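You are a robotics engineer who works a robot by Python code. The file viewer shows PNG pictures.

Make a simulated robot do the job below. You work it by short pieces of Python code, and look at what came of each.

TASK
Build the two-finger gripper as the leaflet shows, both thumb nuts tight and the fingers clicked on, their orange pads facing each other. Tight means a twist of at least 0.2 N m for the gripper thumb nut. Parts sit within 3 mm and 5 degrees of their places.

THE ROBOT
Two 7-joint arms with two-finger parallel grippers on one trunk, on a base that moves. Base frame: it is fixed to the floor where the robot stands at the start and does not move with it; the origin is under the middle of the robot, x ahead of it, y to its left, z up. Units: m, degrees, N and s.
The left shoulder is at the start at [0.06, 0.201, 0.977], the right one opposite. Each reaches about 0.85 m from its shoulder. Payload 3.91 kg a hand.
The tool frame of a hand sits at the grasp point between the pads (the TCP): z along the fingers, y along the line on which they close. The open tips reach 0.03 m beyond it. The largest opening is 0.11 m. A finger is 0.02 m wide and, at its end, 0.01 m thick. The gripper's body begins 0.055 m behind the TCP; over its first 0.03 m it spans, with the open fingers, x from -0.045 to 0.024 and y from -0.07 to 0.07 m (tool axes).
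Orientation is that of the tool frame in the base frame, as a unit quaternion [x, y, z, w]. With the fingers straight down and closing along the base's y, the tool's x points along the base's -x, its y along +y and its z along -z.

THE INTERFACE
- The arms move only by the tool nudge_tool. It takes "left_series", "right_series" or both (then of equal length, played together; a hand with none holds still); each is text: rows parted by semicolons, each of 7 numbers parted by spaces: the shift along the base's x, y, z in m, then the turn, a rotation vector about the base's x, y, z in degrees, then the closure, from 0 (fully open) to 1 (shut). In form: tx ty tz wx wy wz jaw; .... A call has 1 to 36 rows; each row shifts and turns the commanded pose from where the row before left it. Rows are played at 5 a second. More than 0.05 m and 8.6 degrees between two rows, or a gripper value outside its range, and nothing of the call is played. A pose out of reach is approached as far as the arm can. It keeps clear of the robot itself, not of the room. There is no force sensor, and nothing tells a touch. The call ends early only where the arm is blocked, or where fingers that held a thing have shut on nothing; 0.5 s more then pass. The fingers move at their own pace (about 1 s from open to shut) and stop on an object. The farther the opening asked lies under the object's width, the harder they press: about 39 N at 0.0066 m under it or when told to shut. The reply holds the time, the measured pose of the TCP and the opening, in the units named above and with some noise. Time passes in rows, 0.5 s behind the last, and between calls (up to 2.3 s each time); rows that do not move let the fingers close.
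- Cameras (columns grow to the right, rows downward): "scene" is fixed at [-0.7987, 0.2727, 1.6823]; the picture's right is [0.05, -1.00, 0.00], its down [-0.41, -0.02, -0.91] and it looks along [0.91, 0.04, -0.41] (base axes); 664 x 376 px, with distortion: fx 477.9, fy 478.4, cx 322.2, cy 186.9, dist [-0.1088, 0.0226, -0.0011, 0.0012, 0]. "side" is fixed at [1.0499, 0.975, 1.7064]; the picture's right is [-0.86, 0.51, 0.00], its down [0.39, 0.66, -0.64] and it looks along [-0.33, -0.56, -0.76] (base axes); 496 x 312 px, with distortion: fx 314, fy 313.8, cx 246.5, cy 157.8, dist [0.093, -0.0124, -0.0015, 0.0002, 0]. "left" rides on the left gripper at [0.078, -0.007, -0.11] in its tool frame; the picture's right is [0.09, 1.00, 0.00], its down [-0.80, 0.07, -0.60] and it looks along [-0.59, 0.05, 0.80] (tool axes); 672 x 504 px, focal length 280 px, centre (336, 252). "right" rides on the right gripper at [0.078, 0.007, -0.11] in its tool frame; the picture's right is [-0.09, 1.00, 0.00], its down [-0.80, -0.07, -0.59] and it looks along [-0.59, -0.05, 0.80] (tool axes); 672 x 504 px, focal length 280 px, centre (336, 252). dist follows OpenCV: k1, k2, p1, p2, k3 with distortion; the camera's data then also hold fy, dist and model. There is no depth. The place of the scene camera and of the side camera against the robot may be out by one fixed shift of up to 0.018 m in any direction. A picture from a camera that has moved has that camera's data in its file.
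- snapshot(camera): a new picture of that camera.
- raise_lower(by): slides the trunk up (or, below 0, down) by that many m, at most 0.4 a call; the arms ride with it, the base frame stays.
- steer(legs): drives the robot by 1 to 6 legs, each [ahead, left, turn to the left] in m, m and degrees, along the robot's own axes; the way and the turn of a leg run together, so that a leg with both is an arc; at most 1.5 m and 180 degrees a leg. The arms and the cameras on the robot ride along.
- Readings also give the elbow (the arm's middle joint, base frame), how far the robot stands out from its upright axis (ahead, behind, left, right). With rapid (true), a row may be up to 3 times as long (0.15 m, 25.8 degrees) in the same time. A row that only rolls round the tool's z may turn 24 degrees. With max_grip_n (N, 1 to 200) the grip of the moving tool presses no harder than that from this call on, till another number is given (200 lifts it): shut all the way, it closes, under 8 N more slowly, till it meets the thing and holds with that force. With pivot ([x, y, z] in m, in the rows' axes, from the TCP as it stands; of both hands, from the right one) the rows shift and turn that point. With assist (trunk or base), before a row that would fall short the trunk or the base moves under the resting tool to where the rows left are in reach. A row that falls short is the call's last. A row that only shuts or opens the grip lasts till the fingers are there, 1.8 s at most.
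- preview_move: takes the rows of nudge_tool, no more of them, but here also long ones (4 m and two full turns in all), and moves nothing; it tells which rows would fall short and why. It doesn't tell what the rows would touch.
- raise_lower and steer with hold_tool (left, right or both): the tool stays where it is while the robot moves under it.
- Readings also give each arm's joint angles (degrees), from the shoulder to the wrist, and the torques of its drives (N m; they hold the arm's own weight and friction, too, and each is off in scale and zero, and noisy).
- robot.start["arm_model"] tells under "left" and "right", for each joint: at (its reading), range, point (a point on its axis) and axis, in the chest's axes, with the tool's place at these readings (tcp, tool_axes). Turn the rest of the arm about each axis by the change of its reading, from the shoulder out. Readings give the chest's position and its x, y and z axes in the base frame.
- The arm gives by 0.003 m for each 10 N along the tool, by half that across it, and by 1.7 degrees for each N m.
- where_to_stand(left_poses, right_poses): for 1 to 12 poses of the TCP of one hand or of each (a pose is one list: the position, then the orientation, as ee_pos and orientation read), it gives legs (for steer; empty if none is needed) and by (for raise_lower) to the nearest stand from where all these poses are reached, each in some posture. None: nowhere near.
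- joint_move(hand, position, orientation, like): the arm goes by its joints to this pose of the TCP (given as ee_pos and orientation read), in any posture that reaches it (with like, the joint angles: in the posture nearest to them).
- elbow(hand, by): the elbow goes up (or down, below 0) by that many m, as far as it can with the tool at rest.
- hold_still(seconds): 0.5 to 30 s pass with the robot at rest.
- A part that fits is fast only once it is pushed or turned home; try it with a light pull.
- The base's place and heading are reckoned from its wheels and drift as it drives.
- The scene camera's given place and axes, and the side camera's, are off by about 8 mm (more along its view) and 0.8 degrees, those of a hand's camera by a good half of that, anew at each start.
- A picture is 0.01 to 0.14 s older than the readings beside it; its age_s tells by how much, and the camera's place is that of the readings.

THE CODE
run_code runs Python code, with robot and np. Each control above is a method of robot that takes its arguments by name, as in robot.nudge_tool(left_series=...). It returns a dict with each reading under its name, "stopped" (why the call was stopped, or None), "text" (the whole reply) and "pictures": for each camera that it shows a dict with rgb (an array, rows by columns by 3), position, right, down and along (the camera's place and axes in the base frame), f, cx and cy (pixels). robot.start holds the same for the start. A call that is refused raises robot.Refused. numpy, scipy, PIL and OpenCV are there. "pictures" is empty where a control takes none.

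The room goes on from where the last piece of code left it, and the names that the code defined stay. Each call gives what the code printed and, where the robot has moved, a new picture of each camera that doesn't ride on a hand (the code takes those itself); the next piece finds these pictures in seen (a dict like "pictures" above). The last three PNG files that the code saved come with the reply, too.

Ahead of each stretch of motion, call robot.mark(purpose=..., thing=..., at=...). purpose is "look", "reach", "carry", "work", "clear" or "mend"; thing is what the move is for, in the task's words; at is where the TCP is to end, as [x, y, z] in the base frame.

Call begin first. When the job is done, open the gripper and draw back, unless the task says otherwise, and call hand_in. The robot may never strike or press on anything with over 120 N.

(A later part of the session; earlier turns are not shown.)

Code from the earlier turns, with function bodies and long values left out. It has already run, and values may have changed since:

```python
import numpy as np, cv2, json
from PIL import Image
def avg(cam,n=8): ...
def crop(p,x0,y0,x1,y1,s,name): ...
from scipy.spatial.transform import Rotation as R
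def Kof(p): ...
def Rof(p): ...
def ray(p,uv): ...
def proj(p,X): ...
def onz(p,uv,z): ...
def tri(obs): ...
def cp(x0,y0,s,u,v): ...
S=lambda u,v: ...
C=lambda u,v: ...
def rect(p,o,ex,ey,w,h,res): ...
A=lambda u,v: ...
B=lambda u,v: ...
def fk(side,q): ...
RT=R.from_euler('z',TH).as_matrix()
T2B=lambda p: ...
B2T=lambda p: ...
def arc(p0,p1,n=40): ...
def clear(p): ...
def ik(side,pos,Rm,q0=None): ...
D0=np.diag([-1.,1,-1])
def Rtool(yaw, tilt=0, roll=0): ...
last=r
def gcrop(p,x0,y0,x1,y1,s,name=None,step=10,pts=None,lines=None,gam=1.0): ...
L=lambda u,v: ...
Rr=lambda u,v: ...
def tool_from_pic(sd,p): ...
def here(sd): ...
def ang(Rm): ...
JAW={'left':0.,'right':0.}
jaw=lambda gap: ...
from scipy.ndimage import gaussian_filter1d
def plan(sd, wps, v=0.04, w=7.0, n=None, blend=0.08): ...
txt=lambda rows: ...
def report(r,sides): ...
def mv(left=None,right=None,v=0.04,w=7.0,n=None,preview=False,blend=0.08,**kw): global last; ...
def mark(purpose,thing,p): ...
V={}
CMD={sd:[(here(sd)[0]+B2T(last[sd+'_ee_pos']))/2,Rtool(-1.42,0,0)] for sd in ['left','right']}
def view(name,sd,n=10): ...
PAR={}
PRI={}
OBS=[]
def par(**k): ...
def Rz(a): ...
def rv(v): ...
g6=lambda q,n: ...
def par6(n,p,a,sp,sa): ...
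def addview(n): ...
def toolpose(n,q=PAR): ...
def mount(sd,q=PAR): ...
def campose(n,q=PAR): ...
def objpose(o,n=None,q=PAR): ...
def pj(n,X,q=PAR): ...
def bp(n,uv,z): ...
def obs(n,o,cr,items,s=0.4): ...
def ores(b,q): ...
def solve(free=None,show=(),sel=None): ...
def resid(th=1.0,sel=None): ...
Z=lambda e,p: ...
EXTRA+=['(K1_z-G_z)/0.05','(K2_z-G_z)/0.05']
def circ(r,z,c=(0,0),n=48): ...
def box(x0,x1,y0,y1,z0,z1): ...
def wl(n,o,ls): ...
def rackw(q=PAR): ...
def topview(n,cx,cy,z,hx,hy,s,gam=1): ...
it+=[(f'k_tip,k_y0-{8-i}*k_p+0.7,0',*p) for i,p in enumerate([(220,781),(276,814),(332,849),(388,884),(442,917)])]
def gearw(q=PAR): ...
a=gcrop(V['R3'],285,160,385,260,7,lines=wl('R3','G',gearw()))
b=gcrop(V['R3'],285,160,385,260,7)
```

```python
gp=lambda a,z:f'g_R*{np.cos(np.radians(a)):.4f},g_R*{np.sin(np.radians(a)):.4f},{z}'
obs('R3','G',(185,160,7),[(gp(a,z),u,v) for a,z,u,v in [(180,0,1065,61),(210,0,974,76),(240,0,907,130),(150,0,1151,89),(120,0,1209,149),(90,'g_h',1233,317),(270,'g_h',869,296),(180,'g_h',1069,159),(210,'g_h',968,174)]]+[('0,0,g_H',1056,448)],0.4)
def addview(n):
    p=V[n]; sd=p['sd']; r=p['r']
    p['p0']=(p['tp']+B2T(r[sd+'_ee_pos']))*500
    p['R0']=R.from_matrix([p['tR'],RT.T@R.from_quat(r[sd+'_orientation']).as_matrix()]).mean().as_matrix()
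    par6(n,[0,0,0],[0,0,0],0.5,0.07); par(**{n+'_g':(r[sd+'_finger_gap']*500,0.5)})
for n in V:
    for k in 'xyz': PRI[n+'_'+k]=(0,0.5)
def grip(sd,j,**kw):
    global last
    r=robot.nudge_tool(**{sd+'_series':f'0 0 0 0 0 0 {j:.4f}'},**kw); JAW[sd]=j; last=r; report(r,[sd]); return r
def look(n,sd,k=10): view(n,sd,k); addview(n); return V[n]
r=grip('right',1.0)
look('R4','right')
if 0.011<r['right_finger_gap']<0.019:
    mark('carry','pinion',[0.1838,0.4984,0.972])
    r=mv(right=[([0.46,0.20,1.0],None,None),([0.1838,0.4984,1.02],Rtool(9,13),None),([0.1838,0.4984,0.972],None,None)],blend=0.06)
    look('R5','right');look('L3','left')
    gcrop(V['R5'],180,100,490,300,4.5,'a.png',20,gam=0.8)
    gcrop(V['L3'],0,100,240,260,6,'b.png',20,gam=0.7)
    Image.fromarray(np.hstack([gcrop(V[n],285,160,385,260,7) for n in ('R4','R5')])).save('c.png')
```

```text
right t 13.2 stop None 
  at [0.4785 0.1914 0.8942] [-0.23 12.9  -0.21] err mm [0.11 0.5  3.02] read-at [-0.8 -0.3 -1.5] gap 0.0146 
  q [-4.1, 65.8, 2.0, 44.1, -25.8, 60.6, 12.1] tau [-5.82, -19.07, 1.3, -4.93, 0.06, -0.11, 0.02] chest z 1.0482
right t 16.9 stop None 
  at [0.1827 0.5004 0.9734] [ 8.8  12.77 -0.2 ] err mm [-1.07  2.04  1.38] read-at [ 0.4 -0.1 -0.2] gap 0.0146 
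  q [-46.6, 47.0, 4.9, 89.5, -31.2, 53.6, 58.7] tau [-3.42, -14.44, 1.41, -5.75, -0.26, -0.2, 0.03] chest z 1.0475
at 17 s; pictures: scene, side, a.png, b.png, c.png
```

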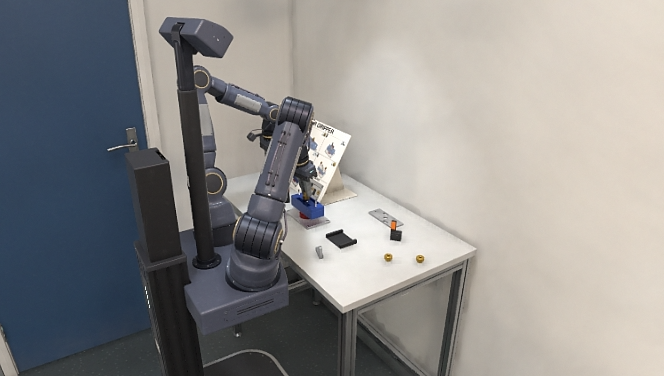

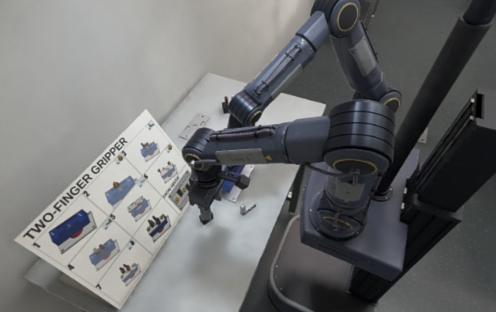

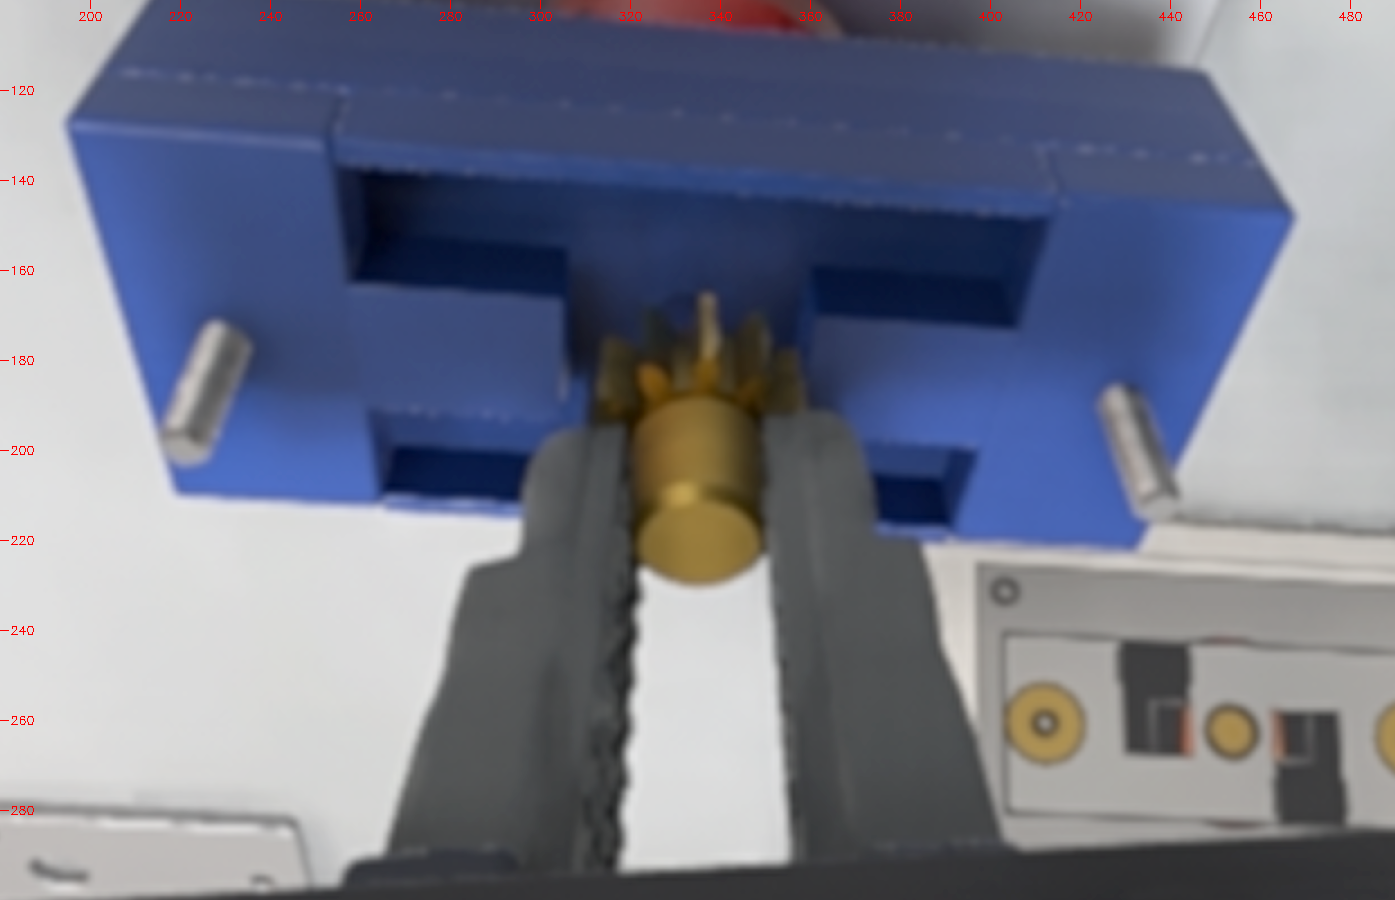

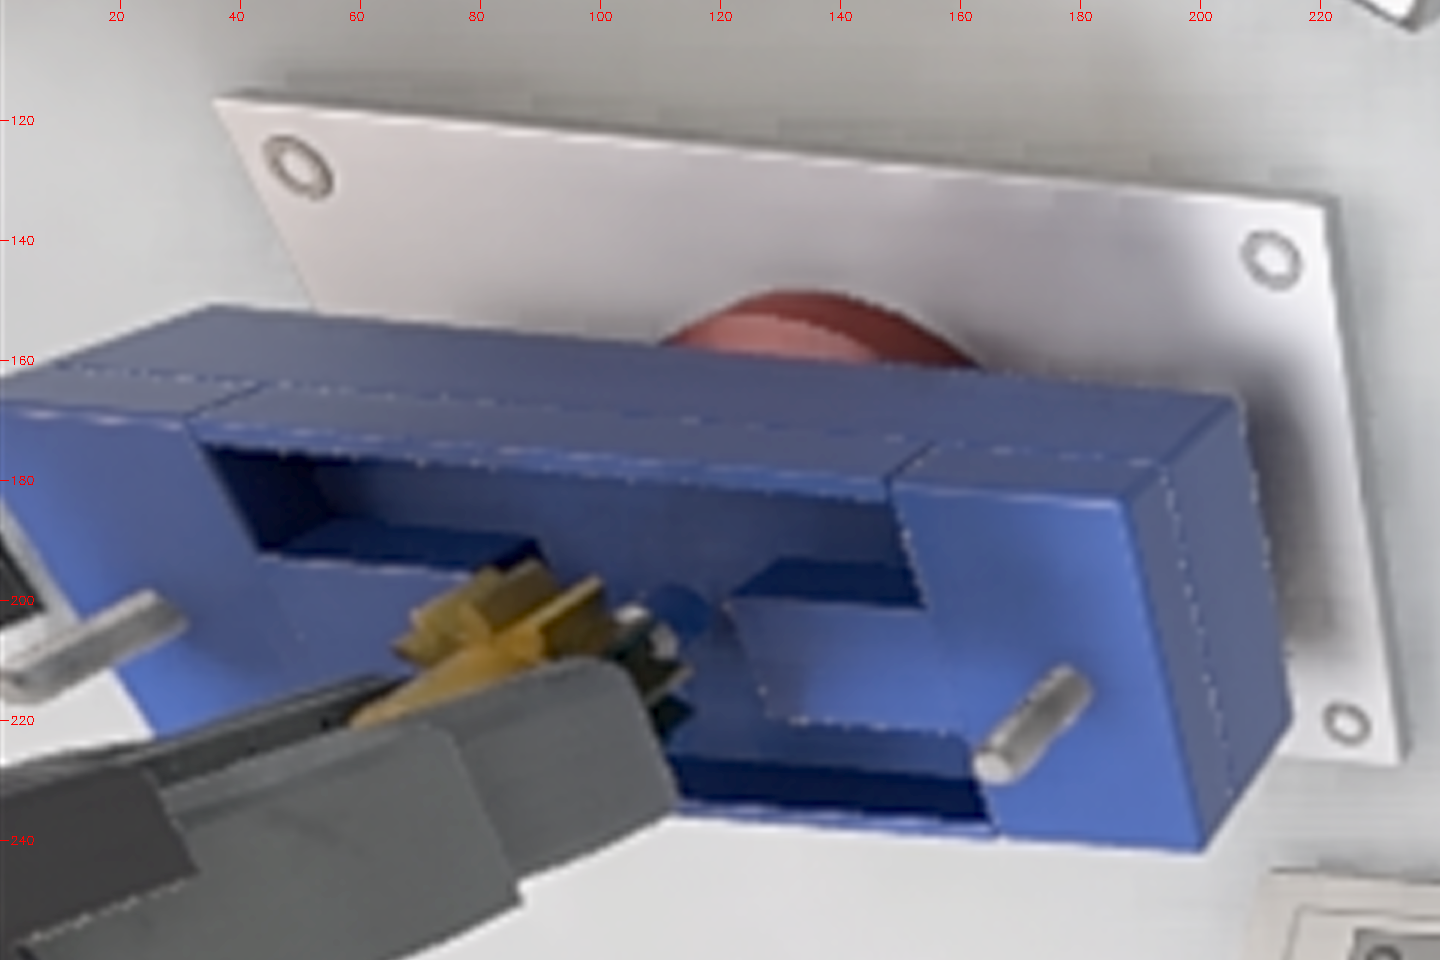

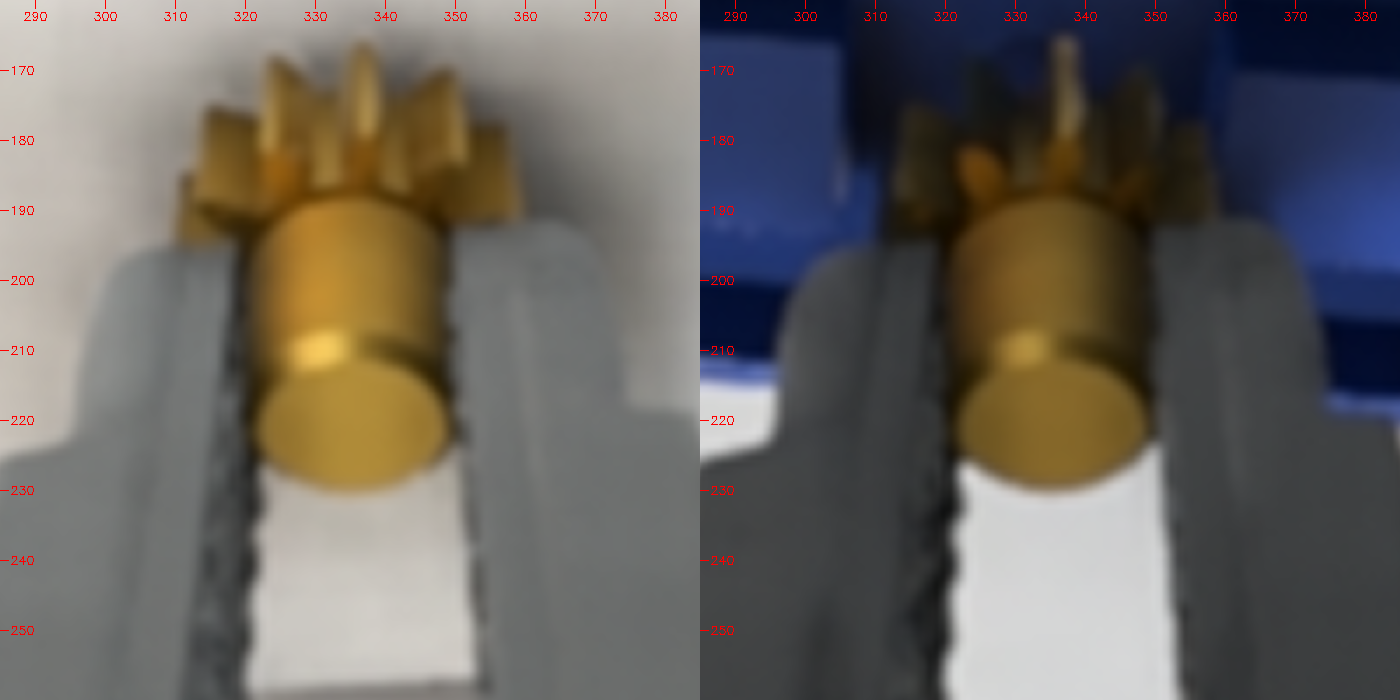

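```python
HELD={}
def objpose(o,n=None,q=PAR):
    if o=='tool': return toolpose(n,q)
    if o=='otool': return toolpose(V[n]['other'],q)
    t,a=g6(q,o); Ro=rv([a[0],a[1],0])@Rz(a[2])
    if o in HELD:
        p,Rm=toolpose(n if V[n]['sd']==HELD[o] else V[n]['other'],q); return p+Rm@D0@t, Rm@D0@Ro
    return t,Ro
def hold(o,h,n,sp=(1.5,0.2,0.7),sa=(0.3,0.7,3),cy=True):
    p,Rm=toolpose(n); t,Ro=objpose(o,n); A_=(Rm@D0).T; tl=A_@(t-p); Rl=A_@Ro
    z=Rl[:,2]; ax=np.cross([0,0,1],z); ab=np.degrees(ax/max(np.linalg.norm(ax),1e-9)*np.arccos(z[2])); Y=rv(ab).T@Rl
    print('in hand',tl,ab,np.degrees(np.arctan2(Y[1,0],Y[0,0])))
    if cy: tl[1]=0; ab[0]=0
    par6(h,tl,[ab[0],ab[1],np.degrees(np.arctan2(Y[1,0],Y[0,0]))],sp,sa); HELD[h]=V[n]['sd']
V['L3']['other']='R5'
hold('G','Gh','R4')
obs('R4','Gh',(285,160,7),[(gp(a,z),u,v) for a,z,u,v in [(180,0,363,41),(210,0,272,56),(240,0,205,108),(150,0,450,69),(120,0,505,127),(180,'g_h',365,139),(210,'g_h',267,154),(150,'g_h',461,165)]]+[('0,0,g_H',352,425)],0.4)
obs('R5','B',(180,100,4.5),[('-b_W,-b_L,0',66,120),('-b_W,b_L,0',1296,210),('b_W,b_L,0',1138,551),('b_W,-b_L,0',173,494),('-b_W,b_L,-b_H',1207,70),('-b_pW,-b_pL,0',333,166),('-b_pW,b_pL,0',1052,216),('-b_iW,-b_pL,0',352,282),('-b_iW,-b_iL,0',563,295),('-b_iW,b_pL,0',1019,329),('-b_iW,b_iL,0',818,314),('b_iW,b_pL,0',977,450),('b_iW,-b_pL,0',371,410),('b_pW,-b_pL,0',383,493),('b_pW,b_pL,0',950,528),('-b_iW,-b_iL,-b_D',567,251),('-b_iW,b_iL,-b_D',811,266)])
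obs('R5','B',(180,100,4.5),[('0,-b_s,b_sH',187,449),('0,b_s,b_sH',1160,509)],0.6)
b=[b for b in OBS if b['n']=='L2' and b['o']=='B'][0]
g=lambda n:cv2.cvtColor(V[n]['rgb'][105:250,125:240],cv2.COLOR_RGB2GRAY).astype(np.float32)
sh=cv2.phaseCorrelate(g('L2'),g('L3'),cv2.createHanningWindow((115,145),cv2.CV_32F)); print(sh)
OBS.append(dict(b,n='L3',uv=b['uv']+[0.25,0.55]))
obs('L3','Gh',(0,100,6),[(gp(a,z),u,v) for a,z,u,v in [(150,0,598,579),(150,'g_h',516,629),(180,0,531,561),(90,0,688,669),(60,0,692,712)]],0.6)
obs('L3','otool',(0,100,6),[('-t_fx,7.3,t_fz',612,836)],30)
solve(show=['left','right','t','B','b','G','g','Gh','R3','R4','R5','L3']); resid(0.9)
def rel(o,n,ref='B'):
    t,Ro=objpose(o,n); tb,Rb=objpose(ref,n)
    if o=='tool': Ro=Ro@D0
    return Rb.T@(t-tb), R.from_matrix(Rb.T@Ro).as_euler('zyx',degrees=True)
print(rel('Gh','R5'),rel('tool','R5'))
a=gcrop(V['L3'],50,180,130,240,9,lines=wl('L3','Gh',gearw()),gam=0.7);b=gcrop(V['R5'],295,155,375,215,9,lines=wl('R5','Gh',gearw())+wl('R5','B',[circ(4,-PAR['b_D'])]),gam=0.6)
Image.fromarray(np.hstack([a,b])).save('b.png')
print(here('right')[0],toolpose('R5')[0],CMD['right'][0])
```

```text
in hand [ -5.2278   0.1532 -46.4713] [ 0.1862 12.8985 -0.    ] -9.245734924476917
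((0.13625337685903816, 0.350798420992362), 0.7969771575927734)
chi2 216.5 n 445
left_x=2.74(0.28) left_y=-4.51(0.22) left_z=0.17(0.51) left_a=0.23(0.06) left_b=0.01(0.07) left_c=0.25(0.06)
right_x=-7.08(0.27) right_y=-0.85(0.15) right_z=7.44(0.49) right_a=0.24(0.05) right_b=-0.14(0.09) right_c=-0.49(0.06)
t_fx=9.40(0.08) t_fz=29.96(0.43) t_sx=22.74(0.64) t_sz=-61.95(0.68) t_1=24.98(0.30) t_2=45.51(0.55)
B_x=189.59(0.34) B_y=499.40(0.26) B_z=917.24(0.57) B_a=-0.03(0.04) B_b=-0.02(0.05) B_c=-0.63(0.06)
b_L=71.53(0.12) b_W=27.50(0.08) b_pL=42.01(0.09) b_pW=24.70(0.10) b_iW=9.45(0.07) b_iL=16.22(0.08) b_D=11.45(0.18) b_s=58.94(0.14) b_sH=21.62(0.27) b_pin=-2.29(0.72) b_qL=79.31(0.16) b_qW=49.33(0.13) b_qz=-62.91(0.25) b_kL=70.99(0.15) b_kW=41.02(0.13) b_kz=-61.82(0.25) b_H=39.39(0.21)
G_x=483.48(0.59) G_y=191.48(0.36) G_z=847.33(0.74) G_a=0.00(0.00) G_b=0.00(0.00) G_c=-9.37(0.40)
g_H=27.36(0.26) g_R=13.71(0.08) g_h=12.20(0.19)
Gh_x=-6.26(0.26) Gh_y=-0.07(0.12) Gh_z=-45.95(0.50) Gh_a=0.13(0.25) Gh_b=13.20(0.51) Gh_c=-9.20(0.48)
R3_x=-0.35(0.39) R3_y=0.01(0.34) R3_z=-0.57(0.43) R3_a=-0.00(0.07) R3_b=0.00(0.07) R3_c=-0.00(0.07) R3_g=17.50(0.50)
R4_x=0.00(0.50) R4_y=0.00(0.50) R4_z=0.00(0.50) R4_a=0.00(0.07) R4_b=-0.00(0.07) R4_c=-0.00(0.07) R4_g=7.30(0.50)
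R5_x=-0.56(0.27) R5_y=-0.13(0.26) R5_z=-0.45(0.31) R5_a=0.02(0.06) R5_b=0.03(0.07) R5_c=0.01(0.06) R5_g=7.30(0.50)
L3_x=0.42(0.33) L3_y=-0.31(0.33) L3_z=0.04(0.35) L3_a=0.01(0.06) L3_b=-0.02(0.06) L3_c=0.02(0.05) L3_g=25.80(0.50)
L2 tool -t_fx,g,t_fz [ 0.2 -0.9]
L2 B 0,-b_s,b_sH [-1.5  0.5]
R1 K1 -k_a,-k_b,k_H [1.  0.5]
R5 B -b_W,b_L,0 [0.4 1.1]
R5 B b_iW,b_pL,0 [ 0.3 -1.1]
R5 B 0,b_s,b_sH [-0.4 -1.3]
L3 Gh g_R*-0.8660,g_R*0.5000,g_h [ 1.7 -0.6]
L3 otool -t_fx,7.3,t_fz [-4.7 -4. ]
(array([-3.2401,  1.2184,  9.4054]), array([ 0.1924,  0.498 , -0.106 ])) (array([-7.2107,  0.7599, 55.6045]), array([  9.605 , -12.5456,   1.9503]))
[0.1827 0.5004 0.9734] [182.3687 500.2772 972.8429] [0.1838 0.4984 0.972 ]
at 17 s; pictures: b.png
```

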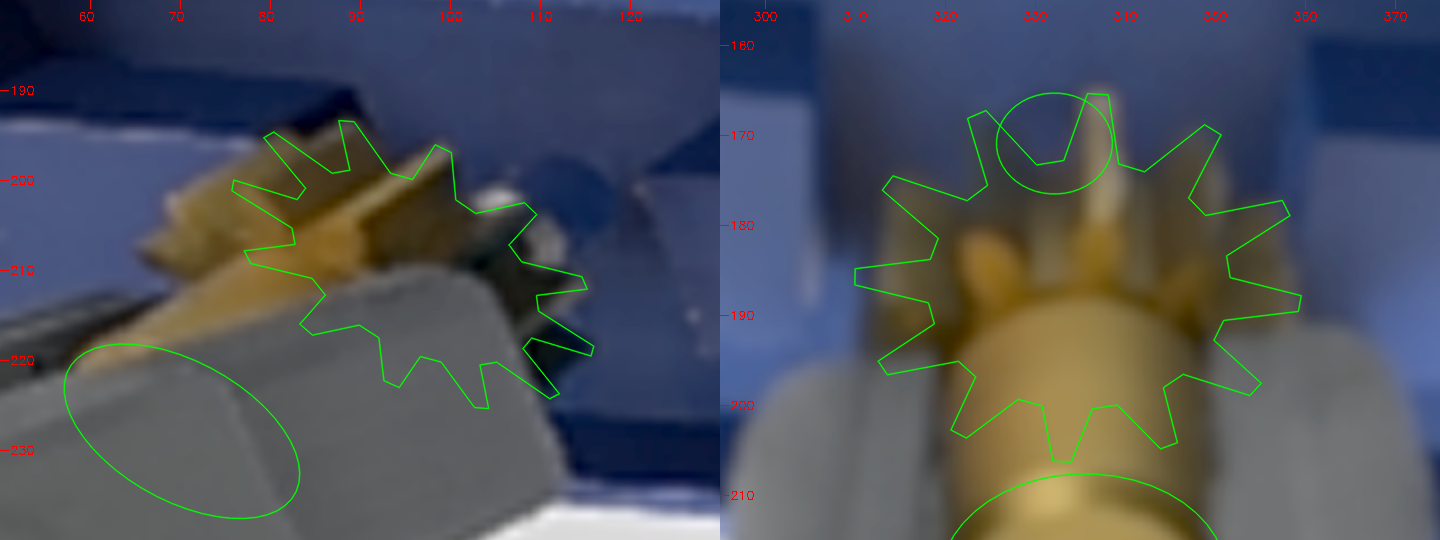

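```python
from scipy.ndimage import map_coordinates
OCC=[('B',(-3.5,3.5,55.5,62.5,0.5,22)),('B',(-3.5,3.5,-62.5,-55.5,0.5,22))]
def handboxes(g):
    return [(-10.5,10.5,g,g+11,-55,30.5),(-10.5,10.5,-g-11,-g,-55,30.5),(-11,11,g,g+15,-55,9),(-11,11,-g-15,-g,-55,9),(-45,24,-72,72,-75,-53)]
def hidden(n,X,occ):
    c,_=campose(n); out=np.zeros(len(X),bool)
    bx=list(occ)+[('tool',b) for b in handboxes(PAR[n+'_g'])]
    if 'other' in V[n]: bx+=[('otool',b) for b in handboxes(PAR[V[n]['other']+'_g'])]
    for o,b in bx:
        t,Ro=objpose(o,n); c_=(c-t)@Ro; d=(X-t)@Ro-c_
        lo=(np.array(b[0::2])-c_)/d; hi=(np.array(b[1::2])-c_)/d
        t0=np.minimum(lo,hi).max(1);t1=np.maximum(lo,hi).min(1)
        out|=(t0<t1)&(t0<0.995)&(t1>0)
    return out
def edges(n,o,segs,occ=(),rng=3.0,thr=5,s=0.6,step=3.0,pad=2.0):
    code=compile('['+','.join(f'(({a}),({b}))' for a,b in segs)+']','e','eval')
    q=dict(PAR);q['g']=q[n+'_g'];E=np.array(eval(code,{},q),float); I=[];T_=[]
    for i,(a,b) in enumerate(E):
        Ln=np.linalg.norm(b-a); k=max(2,int(Ln/step)); m=min(0.3,1.5/Ln)
        I+=[i]*k;T_+=list(np.linspace(m,1-m,k))
    I=np.array(I);T_=np.array(T_)[:,None]
    def fn(q):
        E=np.array(eval(code,{},q),float); return E[I,0]*(1-T_)+E[I,1]*T_
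    t,Ro=objpose(o,n); X=fn(q)@Ro.T+t; D=(E[I,1]-E[I,0])@Ro.T; D/=np.linalg.norm(D,axis=1)[:,None]
    uv=pj(n,X); tg=pj(n,X+D*0.1)-uv; tg/=np.linalg.norm(tg,axis=1)[:,None]; nr=np.c_[-tg[:,1],tg[:,0]]
    _,Rc=campose(n); ok=(uv[:,0]>5)&(uv[:,0]<666)&(uv[:,1]>5)&(uv[:,1]<498)
    for d in [(0,0),(1,0),(-1,0),(0,1),(0,-1)]: ok&=~hidden(n,X+pad*(d[0]*Rc[:,0]+d[1]*Rc[:,1]),list(OCC)+list(occ))
    im=255*(V[n]['rgb']/255.)**1.0; ds=np.arange(-rng-0.5,rng+0.51,0.125); idx=[];U=[]
    for i in np.where(ok)[0]:
        G=uv[i]+ds[:,None,None]*nr[i]+np.arange(-1.5,1.6,0.75)[None,:,None]*tg[i]
        pr=np.stack([map_coordinates(im[...,c],[G[...,1],G[...,0]],order=1).mean(1) for c in range(3)],1)
        gr=np.linalg.norm(gaussian_filter1d(pr,5,axis=0,order=1,mode='nearest'),axis=1)*8
        k=np.argmax(gr)
        if gr[k]>thr and 4<k<len(ds)-5: idx.append(i);U.append(uv[i]+ds[k]*nr[i])
    OBS[:]=[b for b in OBS if not(b['n']==n and b['o']==o and 'nrm' in b)]
    if idx: OBS.append(dict(n=n,o=o,fn=fn,idx=np.array(idx),uv=np.array(U),nrm=nr[idx],s=s))
    return np.array(U)
def loop(pts): return list(zip(pts,pts[1:]+pts[:1]))
BOUT=[('-b_W,-b_L,0','b_W,-b_L,0'),('-b_W,b_L,0','b_W,b_L,0'),('b_W,-b_L,0','b_W,b_L,0')]
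BPL=[('-b_qW,-b_qL,b_qz','-b_qW+20,-b_qL,b_qz'),('-b_qW,b_qL,b_qz','-b_qW+20,b_qL,b_qz'),('-b_W,-b_L,-b_H','-b_W,b_L,-b_H')]
BIN=[('-b_pW,-b_pL,0','-b_pW,b_pL,0'),('b_pW,-b_pL,0','b_pW,b_pL,0')]+[(f'{a}b_iW,{b}b_pL,0',f'{a}b_iW,{b}b_iL,0') for a in '+-' for b in '+-']
def locate(n,occ=(),segs=None,show=True):
    for rg in (4,2):
        U=edges(n,'B',segs or BOUT+BPL+BIN,occ,rng=rg); solve(free=[n],sel=lambda b:b['n']==n,show=[n] if show and rg==2 else [])
    resid(sel=lambda b:b['n']==n); return U
def step(sd,d,dR=None,j=None,**kw):
    return mv(**{sd:[(CMD[sd][0]+np.array(d)/1000,None if dR is None else rv(dR)@CMD[sd][1],j)]},**kw)
mark('carry','pinion',[0.187,0.4972,0.9515])
r=step('right',[3.25,-1.25,-9.5],n=2)
look('R6','right');look('L4','left');V['L4']['other']='R6'
U=locate('R6',[('Gh',(-14,14,-14,14,0,13))])
print(rel('Gh','R6'))
a=gcrop(V['L4'],50,170,130,240,8,lines=wl('L4','Gh',gearw()),gam=0.7);b=gcrop(V['R6'],180,100,490,240,4,lines=wl('R6','Gh',gearw()),pts=U,gam=0.6)
Image.fromarray(np.hstack([a,b])).save('b.png')
```

```text
right t 17.7 stop None 
  at [0.1856 0.498  0.9645] [ 8.73 12.87 -0.18] err mm [-1.44  0.82  1.96] read-at [ 0.6  0.9 -0.2] gap 0.0146 
  q [-46.2, 47.7, 4.5, 89.8, -31.6, 52.3, 58.7] tau [-2.75, -14.28, 1.58, -6.07, -0.19, -0.16, -0.06] chest z 1.0475
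chi2 76.3 n 167
chi2 62.2 n 166
R6_x=-0.11(0.09) R6_y=0.15(0.11) R6_z=-0.63(0.10) R6_a=-0.02(0.06) R6_b=-0.05(0.06) R6_c=0.03(0.05) R6_g=7.30(0.50)
R6 B edges 163 rms 0.39
(array([ 0.339 , -0.4522,  0.3283]), array([ 0.1838,  0.3174, -0.0886]))
at 18 s; pictures: scene, side, b.png
```

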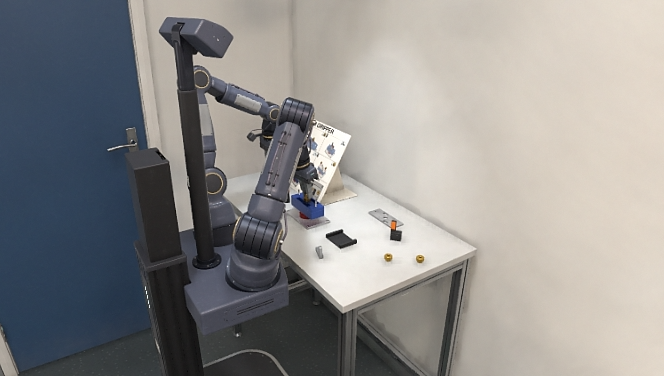

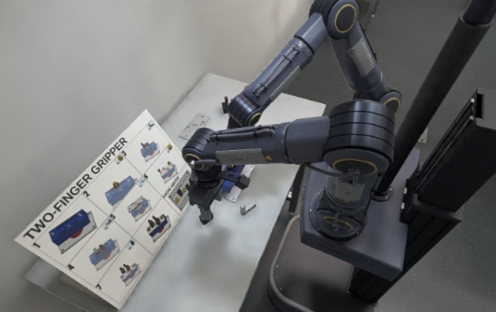

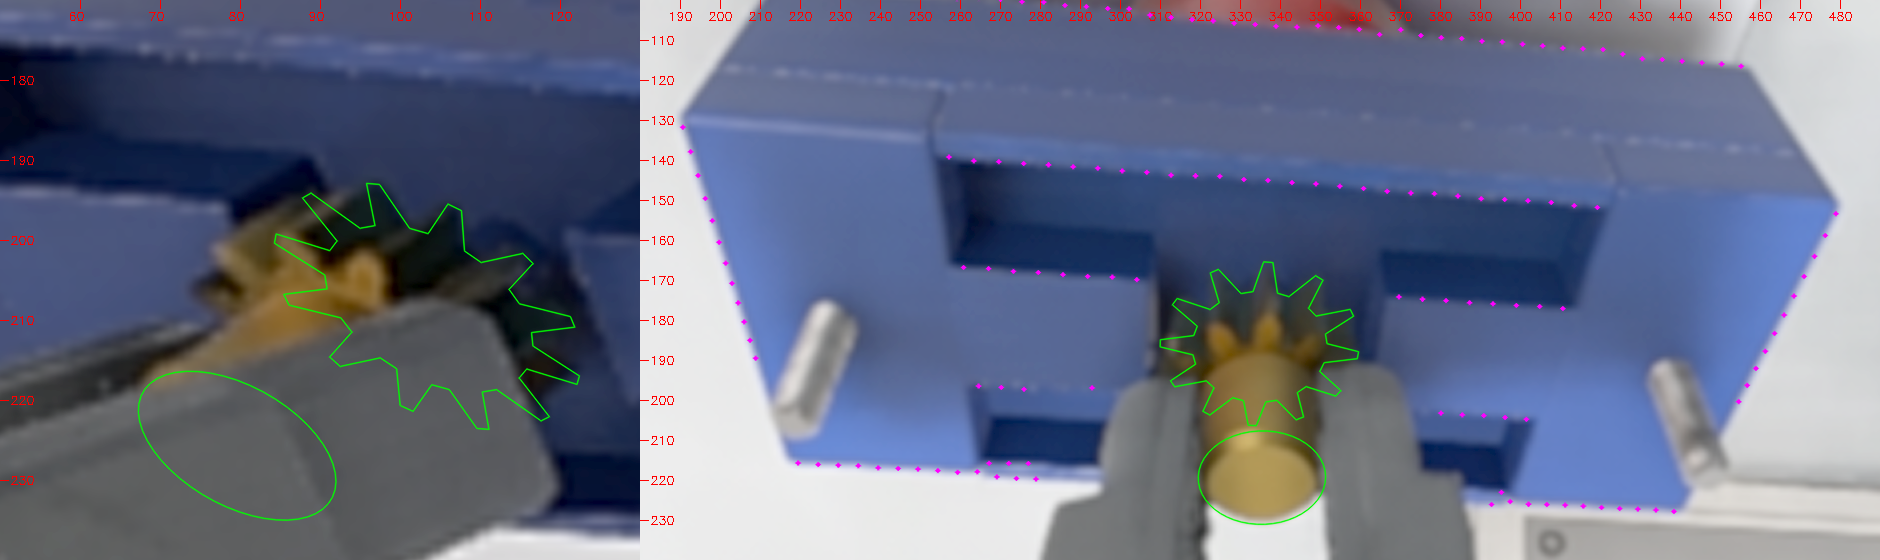

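```python
r=mv(right=[(CMD['right'][0]+np.array([-0.15,0.4,-2])/1000,None,None),(CMD['right'][0]+np.array([-0.15,0.4,-12.3])/1000,None,None)],n=5,blend=0)
look('R7','right')
U=locate('R7',[('Gh',(-14,14,-14,14,0,13))])
print(rel('Gh','R7'))
gcrop(V['R7'],270,130,410,250,7,'b.png',lines=wl('R7','Gh',gearw()[:1])+wl('R7','B',[circ(7,PAR['g_H']-PAR['b_D'])]),gam=0.6)
```

```text
right t 19.0 stop None 
  at [0.1855 0.4984 0.9534] [ 8.68 12.75 -0.28] err mm [-1.44  0.82  3.15] read-at [-0.2  1.6 -1.3] gap 0.0146 
  q [-46.2, 48.9, 4.0, 90.4, -32.1, 50.6, 59.3] tau [-3.12, -14.16, 0.89, -5.58, -0.42, -0.3, 0.03] chest z 1.0476
chi2 136.7 n 168
chi2 79.7 n 168
R7_x=0.47(0.08) R7_y=-0.20(0.10) R7_z=-0.86(0.09) R7_a=-0.01(0.06) R7_b=-0.09(0.06) R7_c=0.01(0.05) R7_g=7.30(0.50)
R7 B edges 165 rms 0.44
(array([  0.3088,  -0.0538, -11.5664]), array([ 0.1829,  0.4115, -0.1271]))
at 19 s; pictures: scene, side, b.png
```

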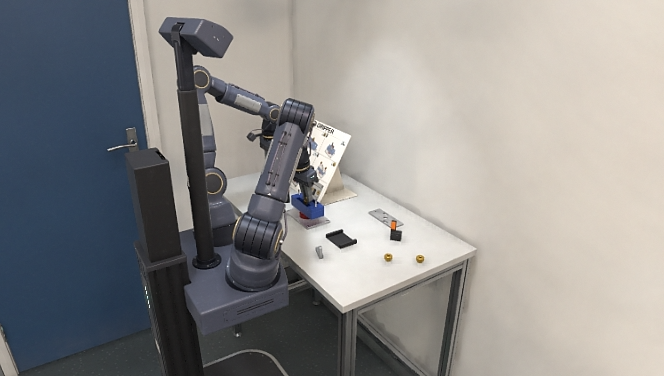

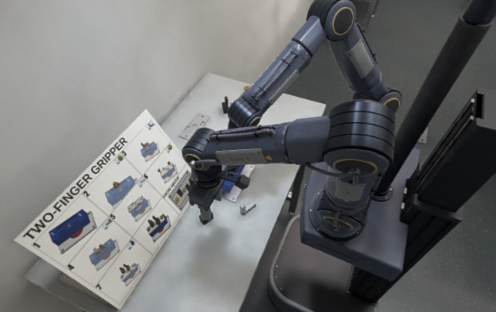

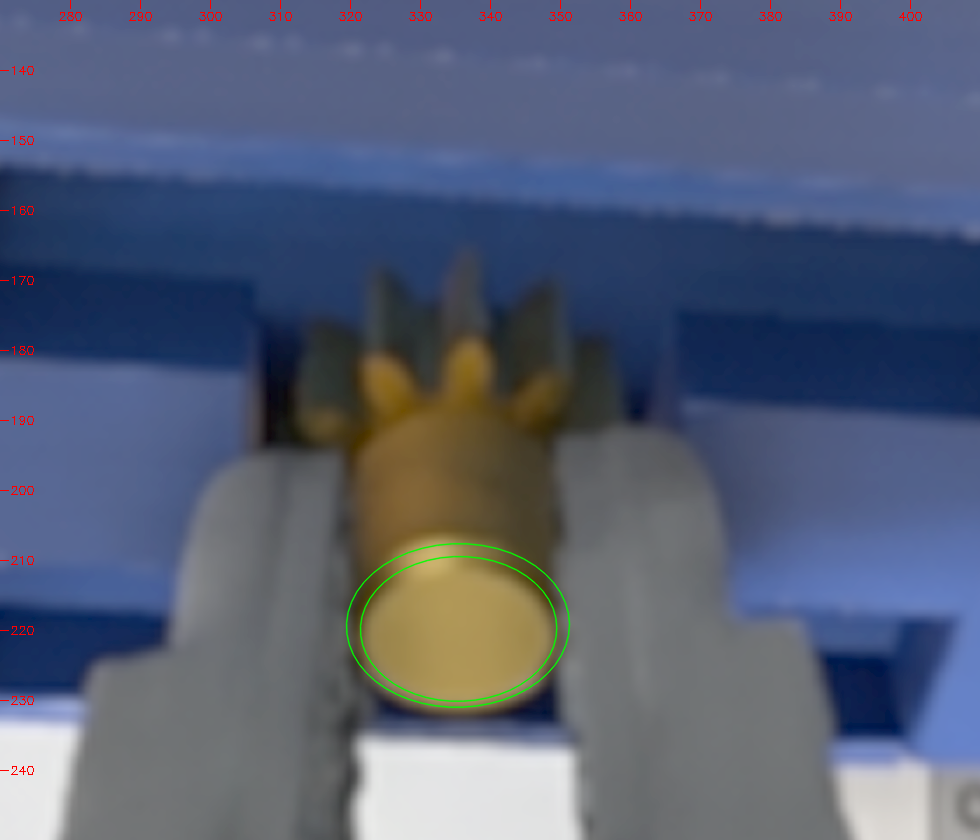

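```python
mark('work','pinion',CMD['right'][0]+[0,0,-0.001])
r=step('right',[0,0,-4.5],n=2)
look('R8','right')
U=locate('R8',[('Gh',(-14,14,-14,14,0,13))])
print(rel('Gh','R8'))
gcrop(V['R8'],270,130,410,250,6,'b.png',lines=wl('R8','Gh',gearw()[:1])+wl('R8','B',[circ(7,PAR['g_H']-PAR['b_D'])]),gam=0.6)
gcrop(V['R5'],390,215,520,295,11,'a.png',10)
```

```text
right t 19.5 stop None 
  at [0.185  0.4992 0.9525] [ 8.68 13.05 -0.21] err mm [-1.94  1.6   6.78] read-at [ 0.1  0.9 -0.5] gap 0.0146 
  q [-46.3, 49.0, 3.9, 90.4, -32.2, 50.4, 59.4] tau [-2.14, -9.36, 0.39, -3.68, -0.19, -0.66, 0.04] chest z 1.0476
chi2 173.1 n 169
chi2 89.8 n 168
R8_x=0.65(0.08) R8_y=-0.57(0.10) R8_z=-0.51(0.09) R8_a=-0.03(0.06) R8_b=-0.10(0.06) R8_c=0.03(0.05) R8_g=7.30(0.50)
R8 B edges 165 rms 0.47
(array([  0.3306,   0.0314, -11.6908]), array([ 0.1597,  0.1852, -0.1062]))
at 20 s; pictures: scene, side, b.png, a.png
```

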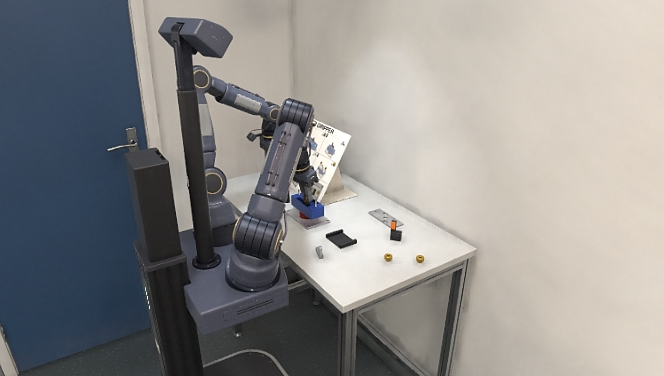

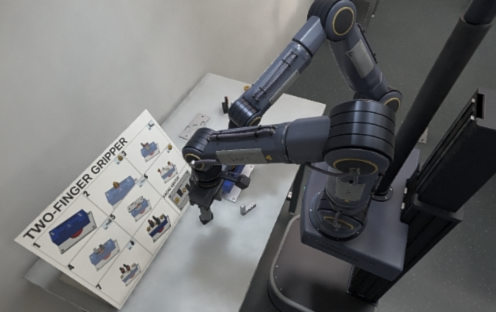

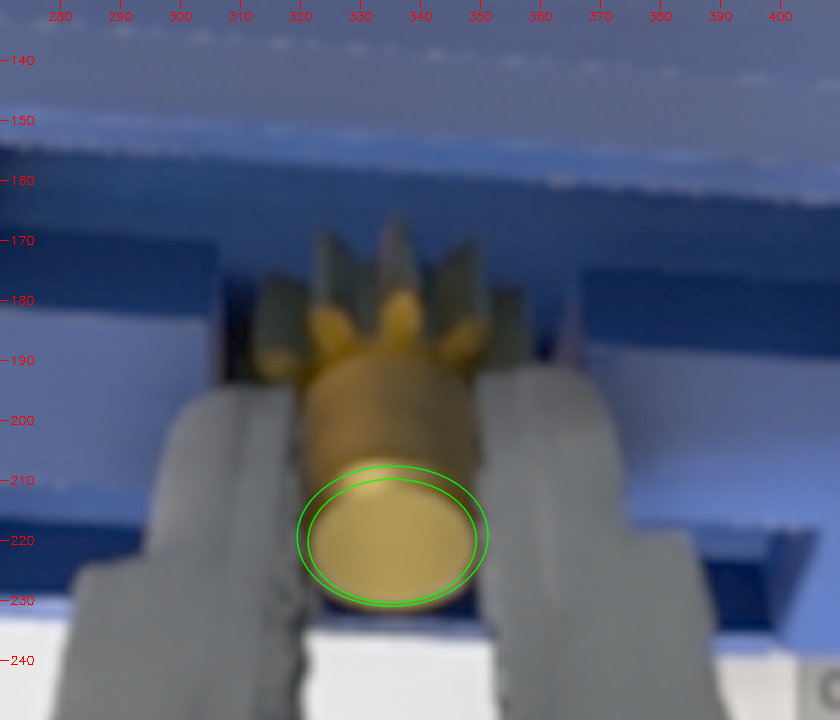

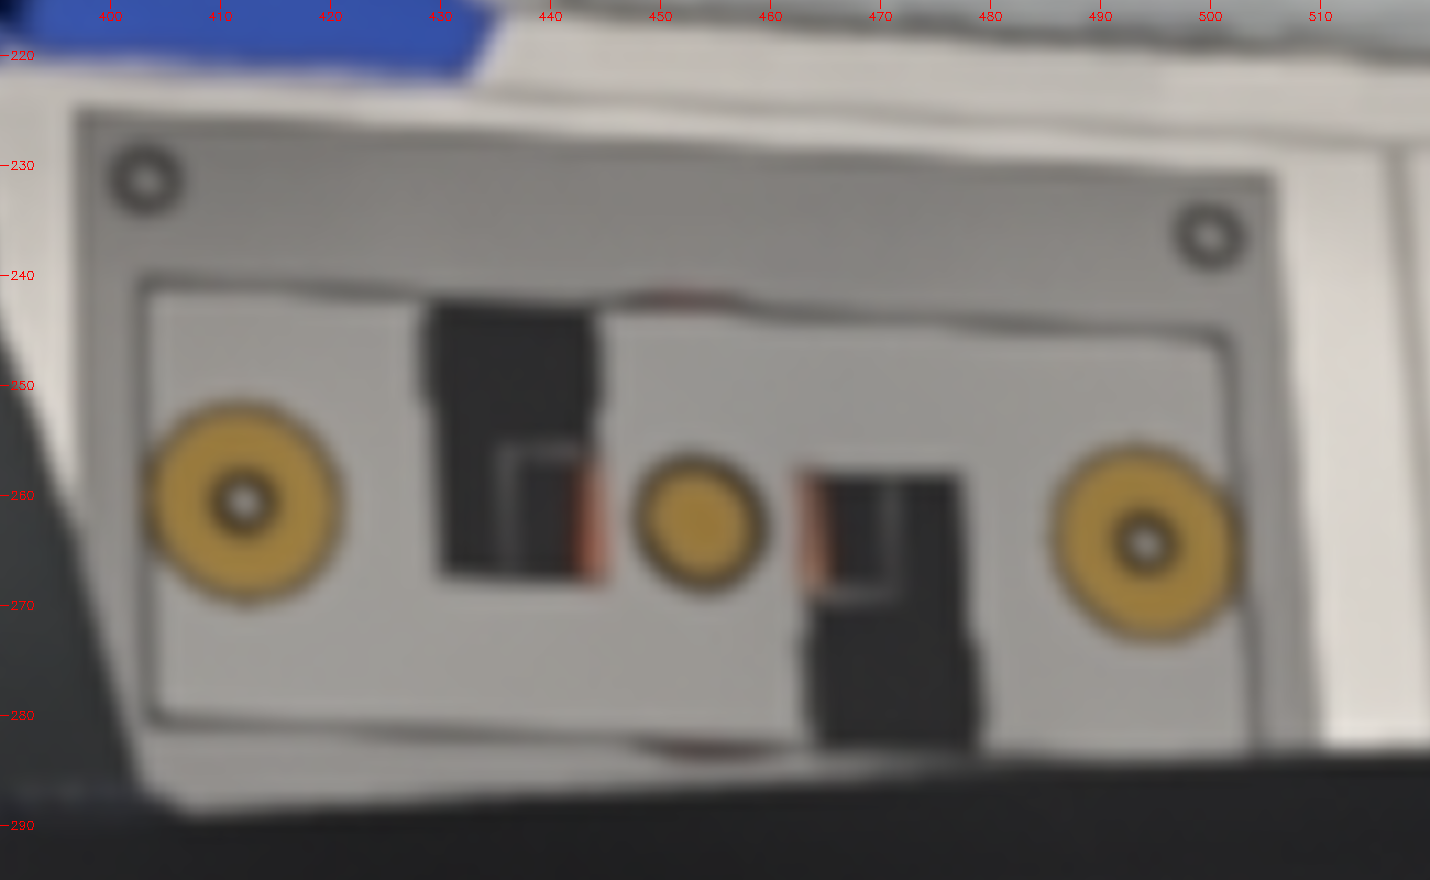

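```python
c=CMD['right'][0].copy()
mark('clear','pinion',c+[0,0,0.055])
r=mv(right=[(c+[0,0,0.004],None,jaw(0.03))],n=2)
r=mv(right=[(c+[0,0,0.055],None,jaw(0.036))],n=3) if r['right_finger_gap']>0.018 else print('still shut')
look('R9','right')
if r:
    mark('reach','racks',[0.1035,0.6015,0.945])
    r=mv(right=[([0.09,0.28,0.995],Rtool(-18,1),None),([0.077,0.2425,0.945],Rtool(-20.5,0),None)],left=[([0.106,0.608,0.995],Rtool(-23,0),jaw(0.036)),([0.1040,0.6015,0.945],Rtool(-25,0),None)],blend=0.1)
    look('R10','right');look('L5','left')
    gcrop(V['L5'],240,110,400,230,8,'a.png',lines=wl('L5','K2',rackw()))
    gcrop(V['R10'],280,100,440,220,8,'b.png',lines=wl('R10','K1',rackw()))
    gcrop(V['R9'],220,50,450,190,5,'c.png',gam=0.7)
```

```text
right t 20.3 stop None 
  at [0.1853 0.4982 0.9522] [ 9.06 12.95  0.05] err mm [-1.65  0.62  2.47] read-at [ 1.2 -0.4 -0.3] gap 0.0299 
  q [-46.0, 48.7, 4.0, 90.7, -32.1, 50.2, 58.9] tau [-4.19, -12.81, 2.11, -5.12, 0.17, -0.41, 0.08] chest z 1.0469
right t 21.9 stop None 
  at [0.1865 0.4975 1.0025] [ 9.07 12.8   0.02] err mm [-0.41 -0.01  1.82] read-at [-0.3  1.1 -0.8] gap 0.0357 
  q [-46.5, 44.7, 5.5, 87.1, -29.7, 57.7, 56.0] tau [-2.87, -14.59, 1.43, -5.82, -0.2, -0.18, 0.01] chest z 1.047
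left t 25.0 stop None 
  at [0.103  0.6003 0.9468] [-24.82  -0.1   -0.  ] err mm [-1.02 -1.21  1.77] read-at [-0.5  0.9  0.4] gap 0.0365 
  q [-4.6, 7.5, -3.8, 128.5, -27.0, 47.7, -3.5] tau [-2.72, -7.09, 0.99, -4.9, 0.03, 0.1, -0.18] chest z 1.0478
right t 25.0 stop None 
  at [0.0774 0.2432 0.9468] [-20.55   0.13  -0.07] err mm [0.43 0.69 1.79] read-at [-0.4  0.6 -0.9] gap 0.0357 
  q [-28.3, 15.1, -4.5, 129.8, -24.1, 46.1, 61.4] tau [-1.7, -5.35, 1.45, -4.7, 0.11, 0.08, -0.04] chest z 1.0478
at 25 s; pictures: scene, side, a.png, b.png, c.png
```

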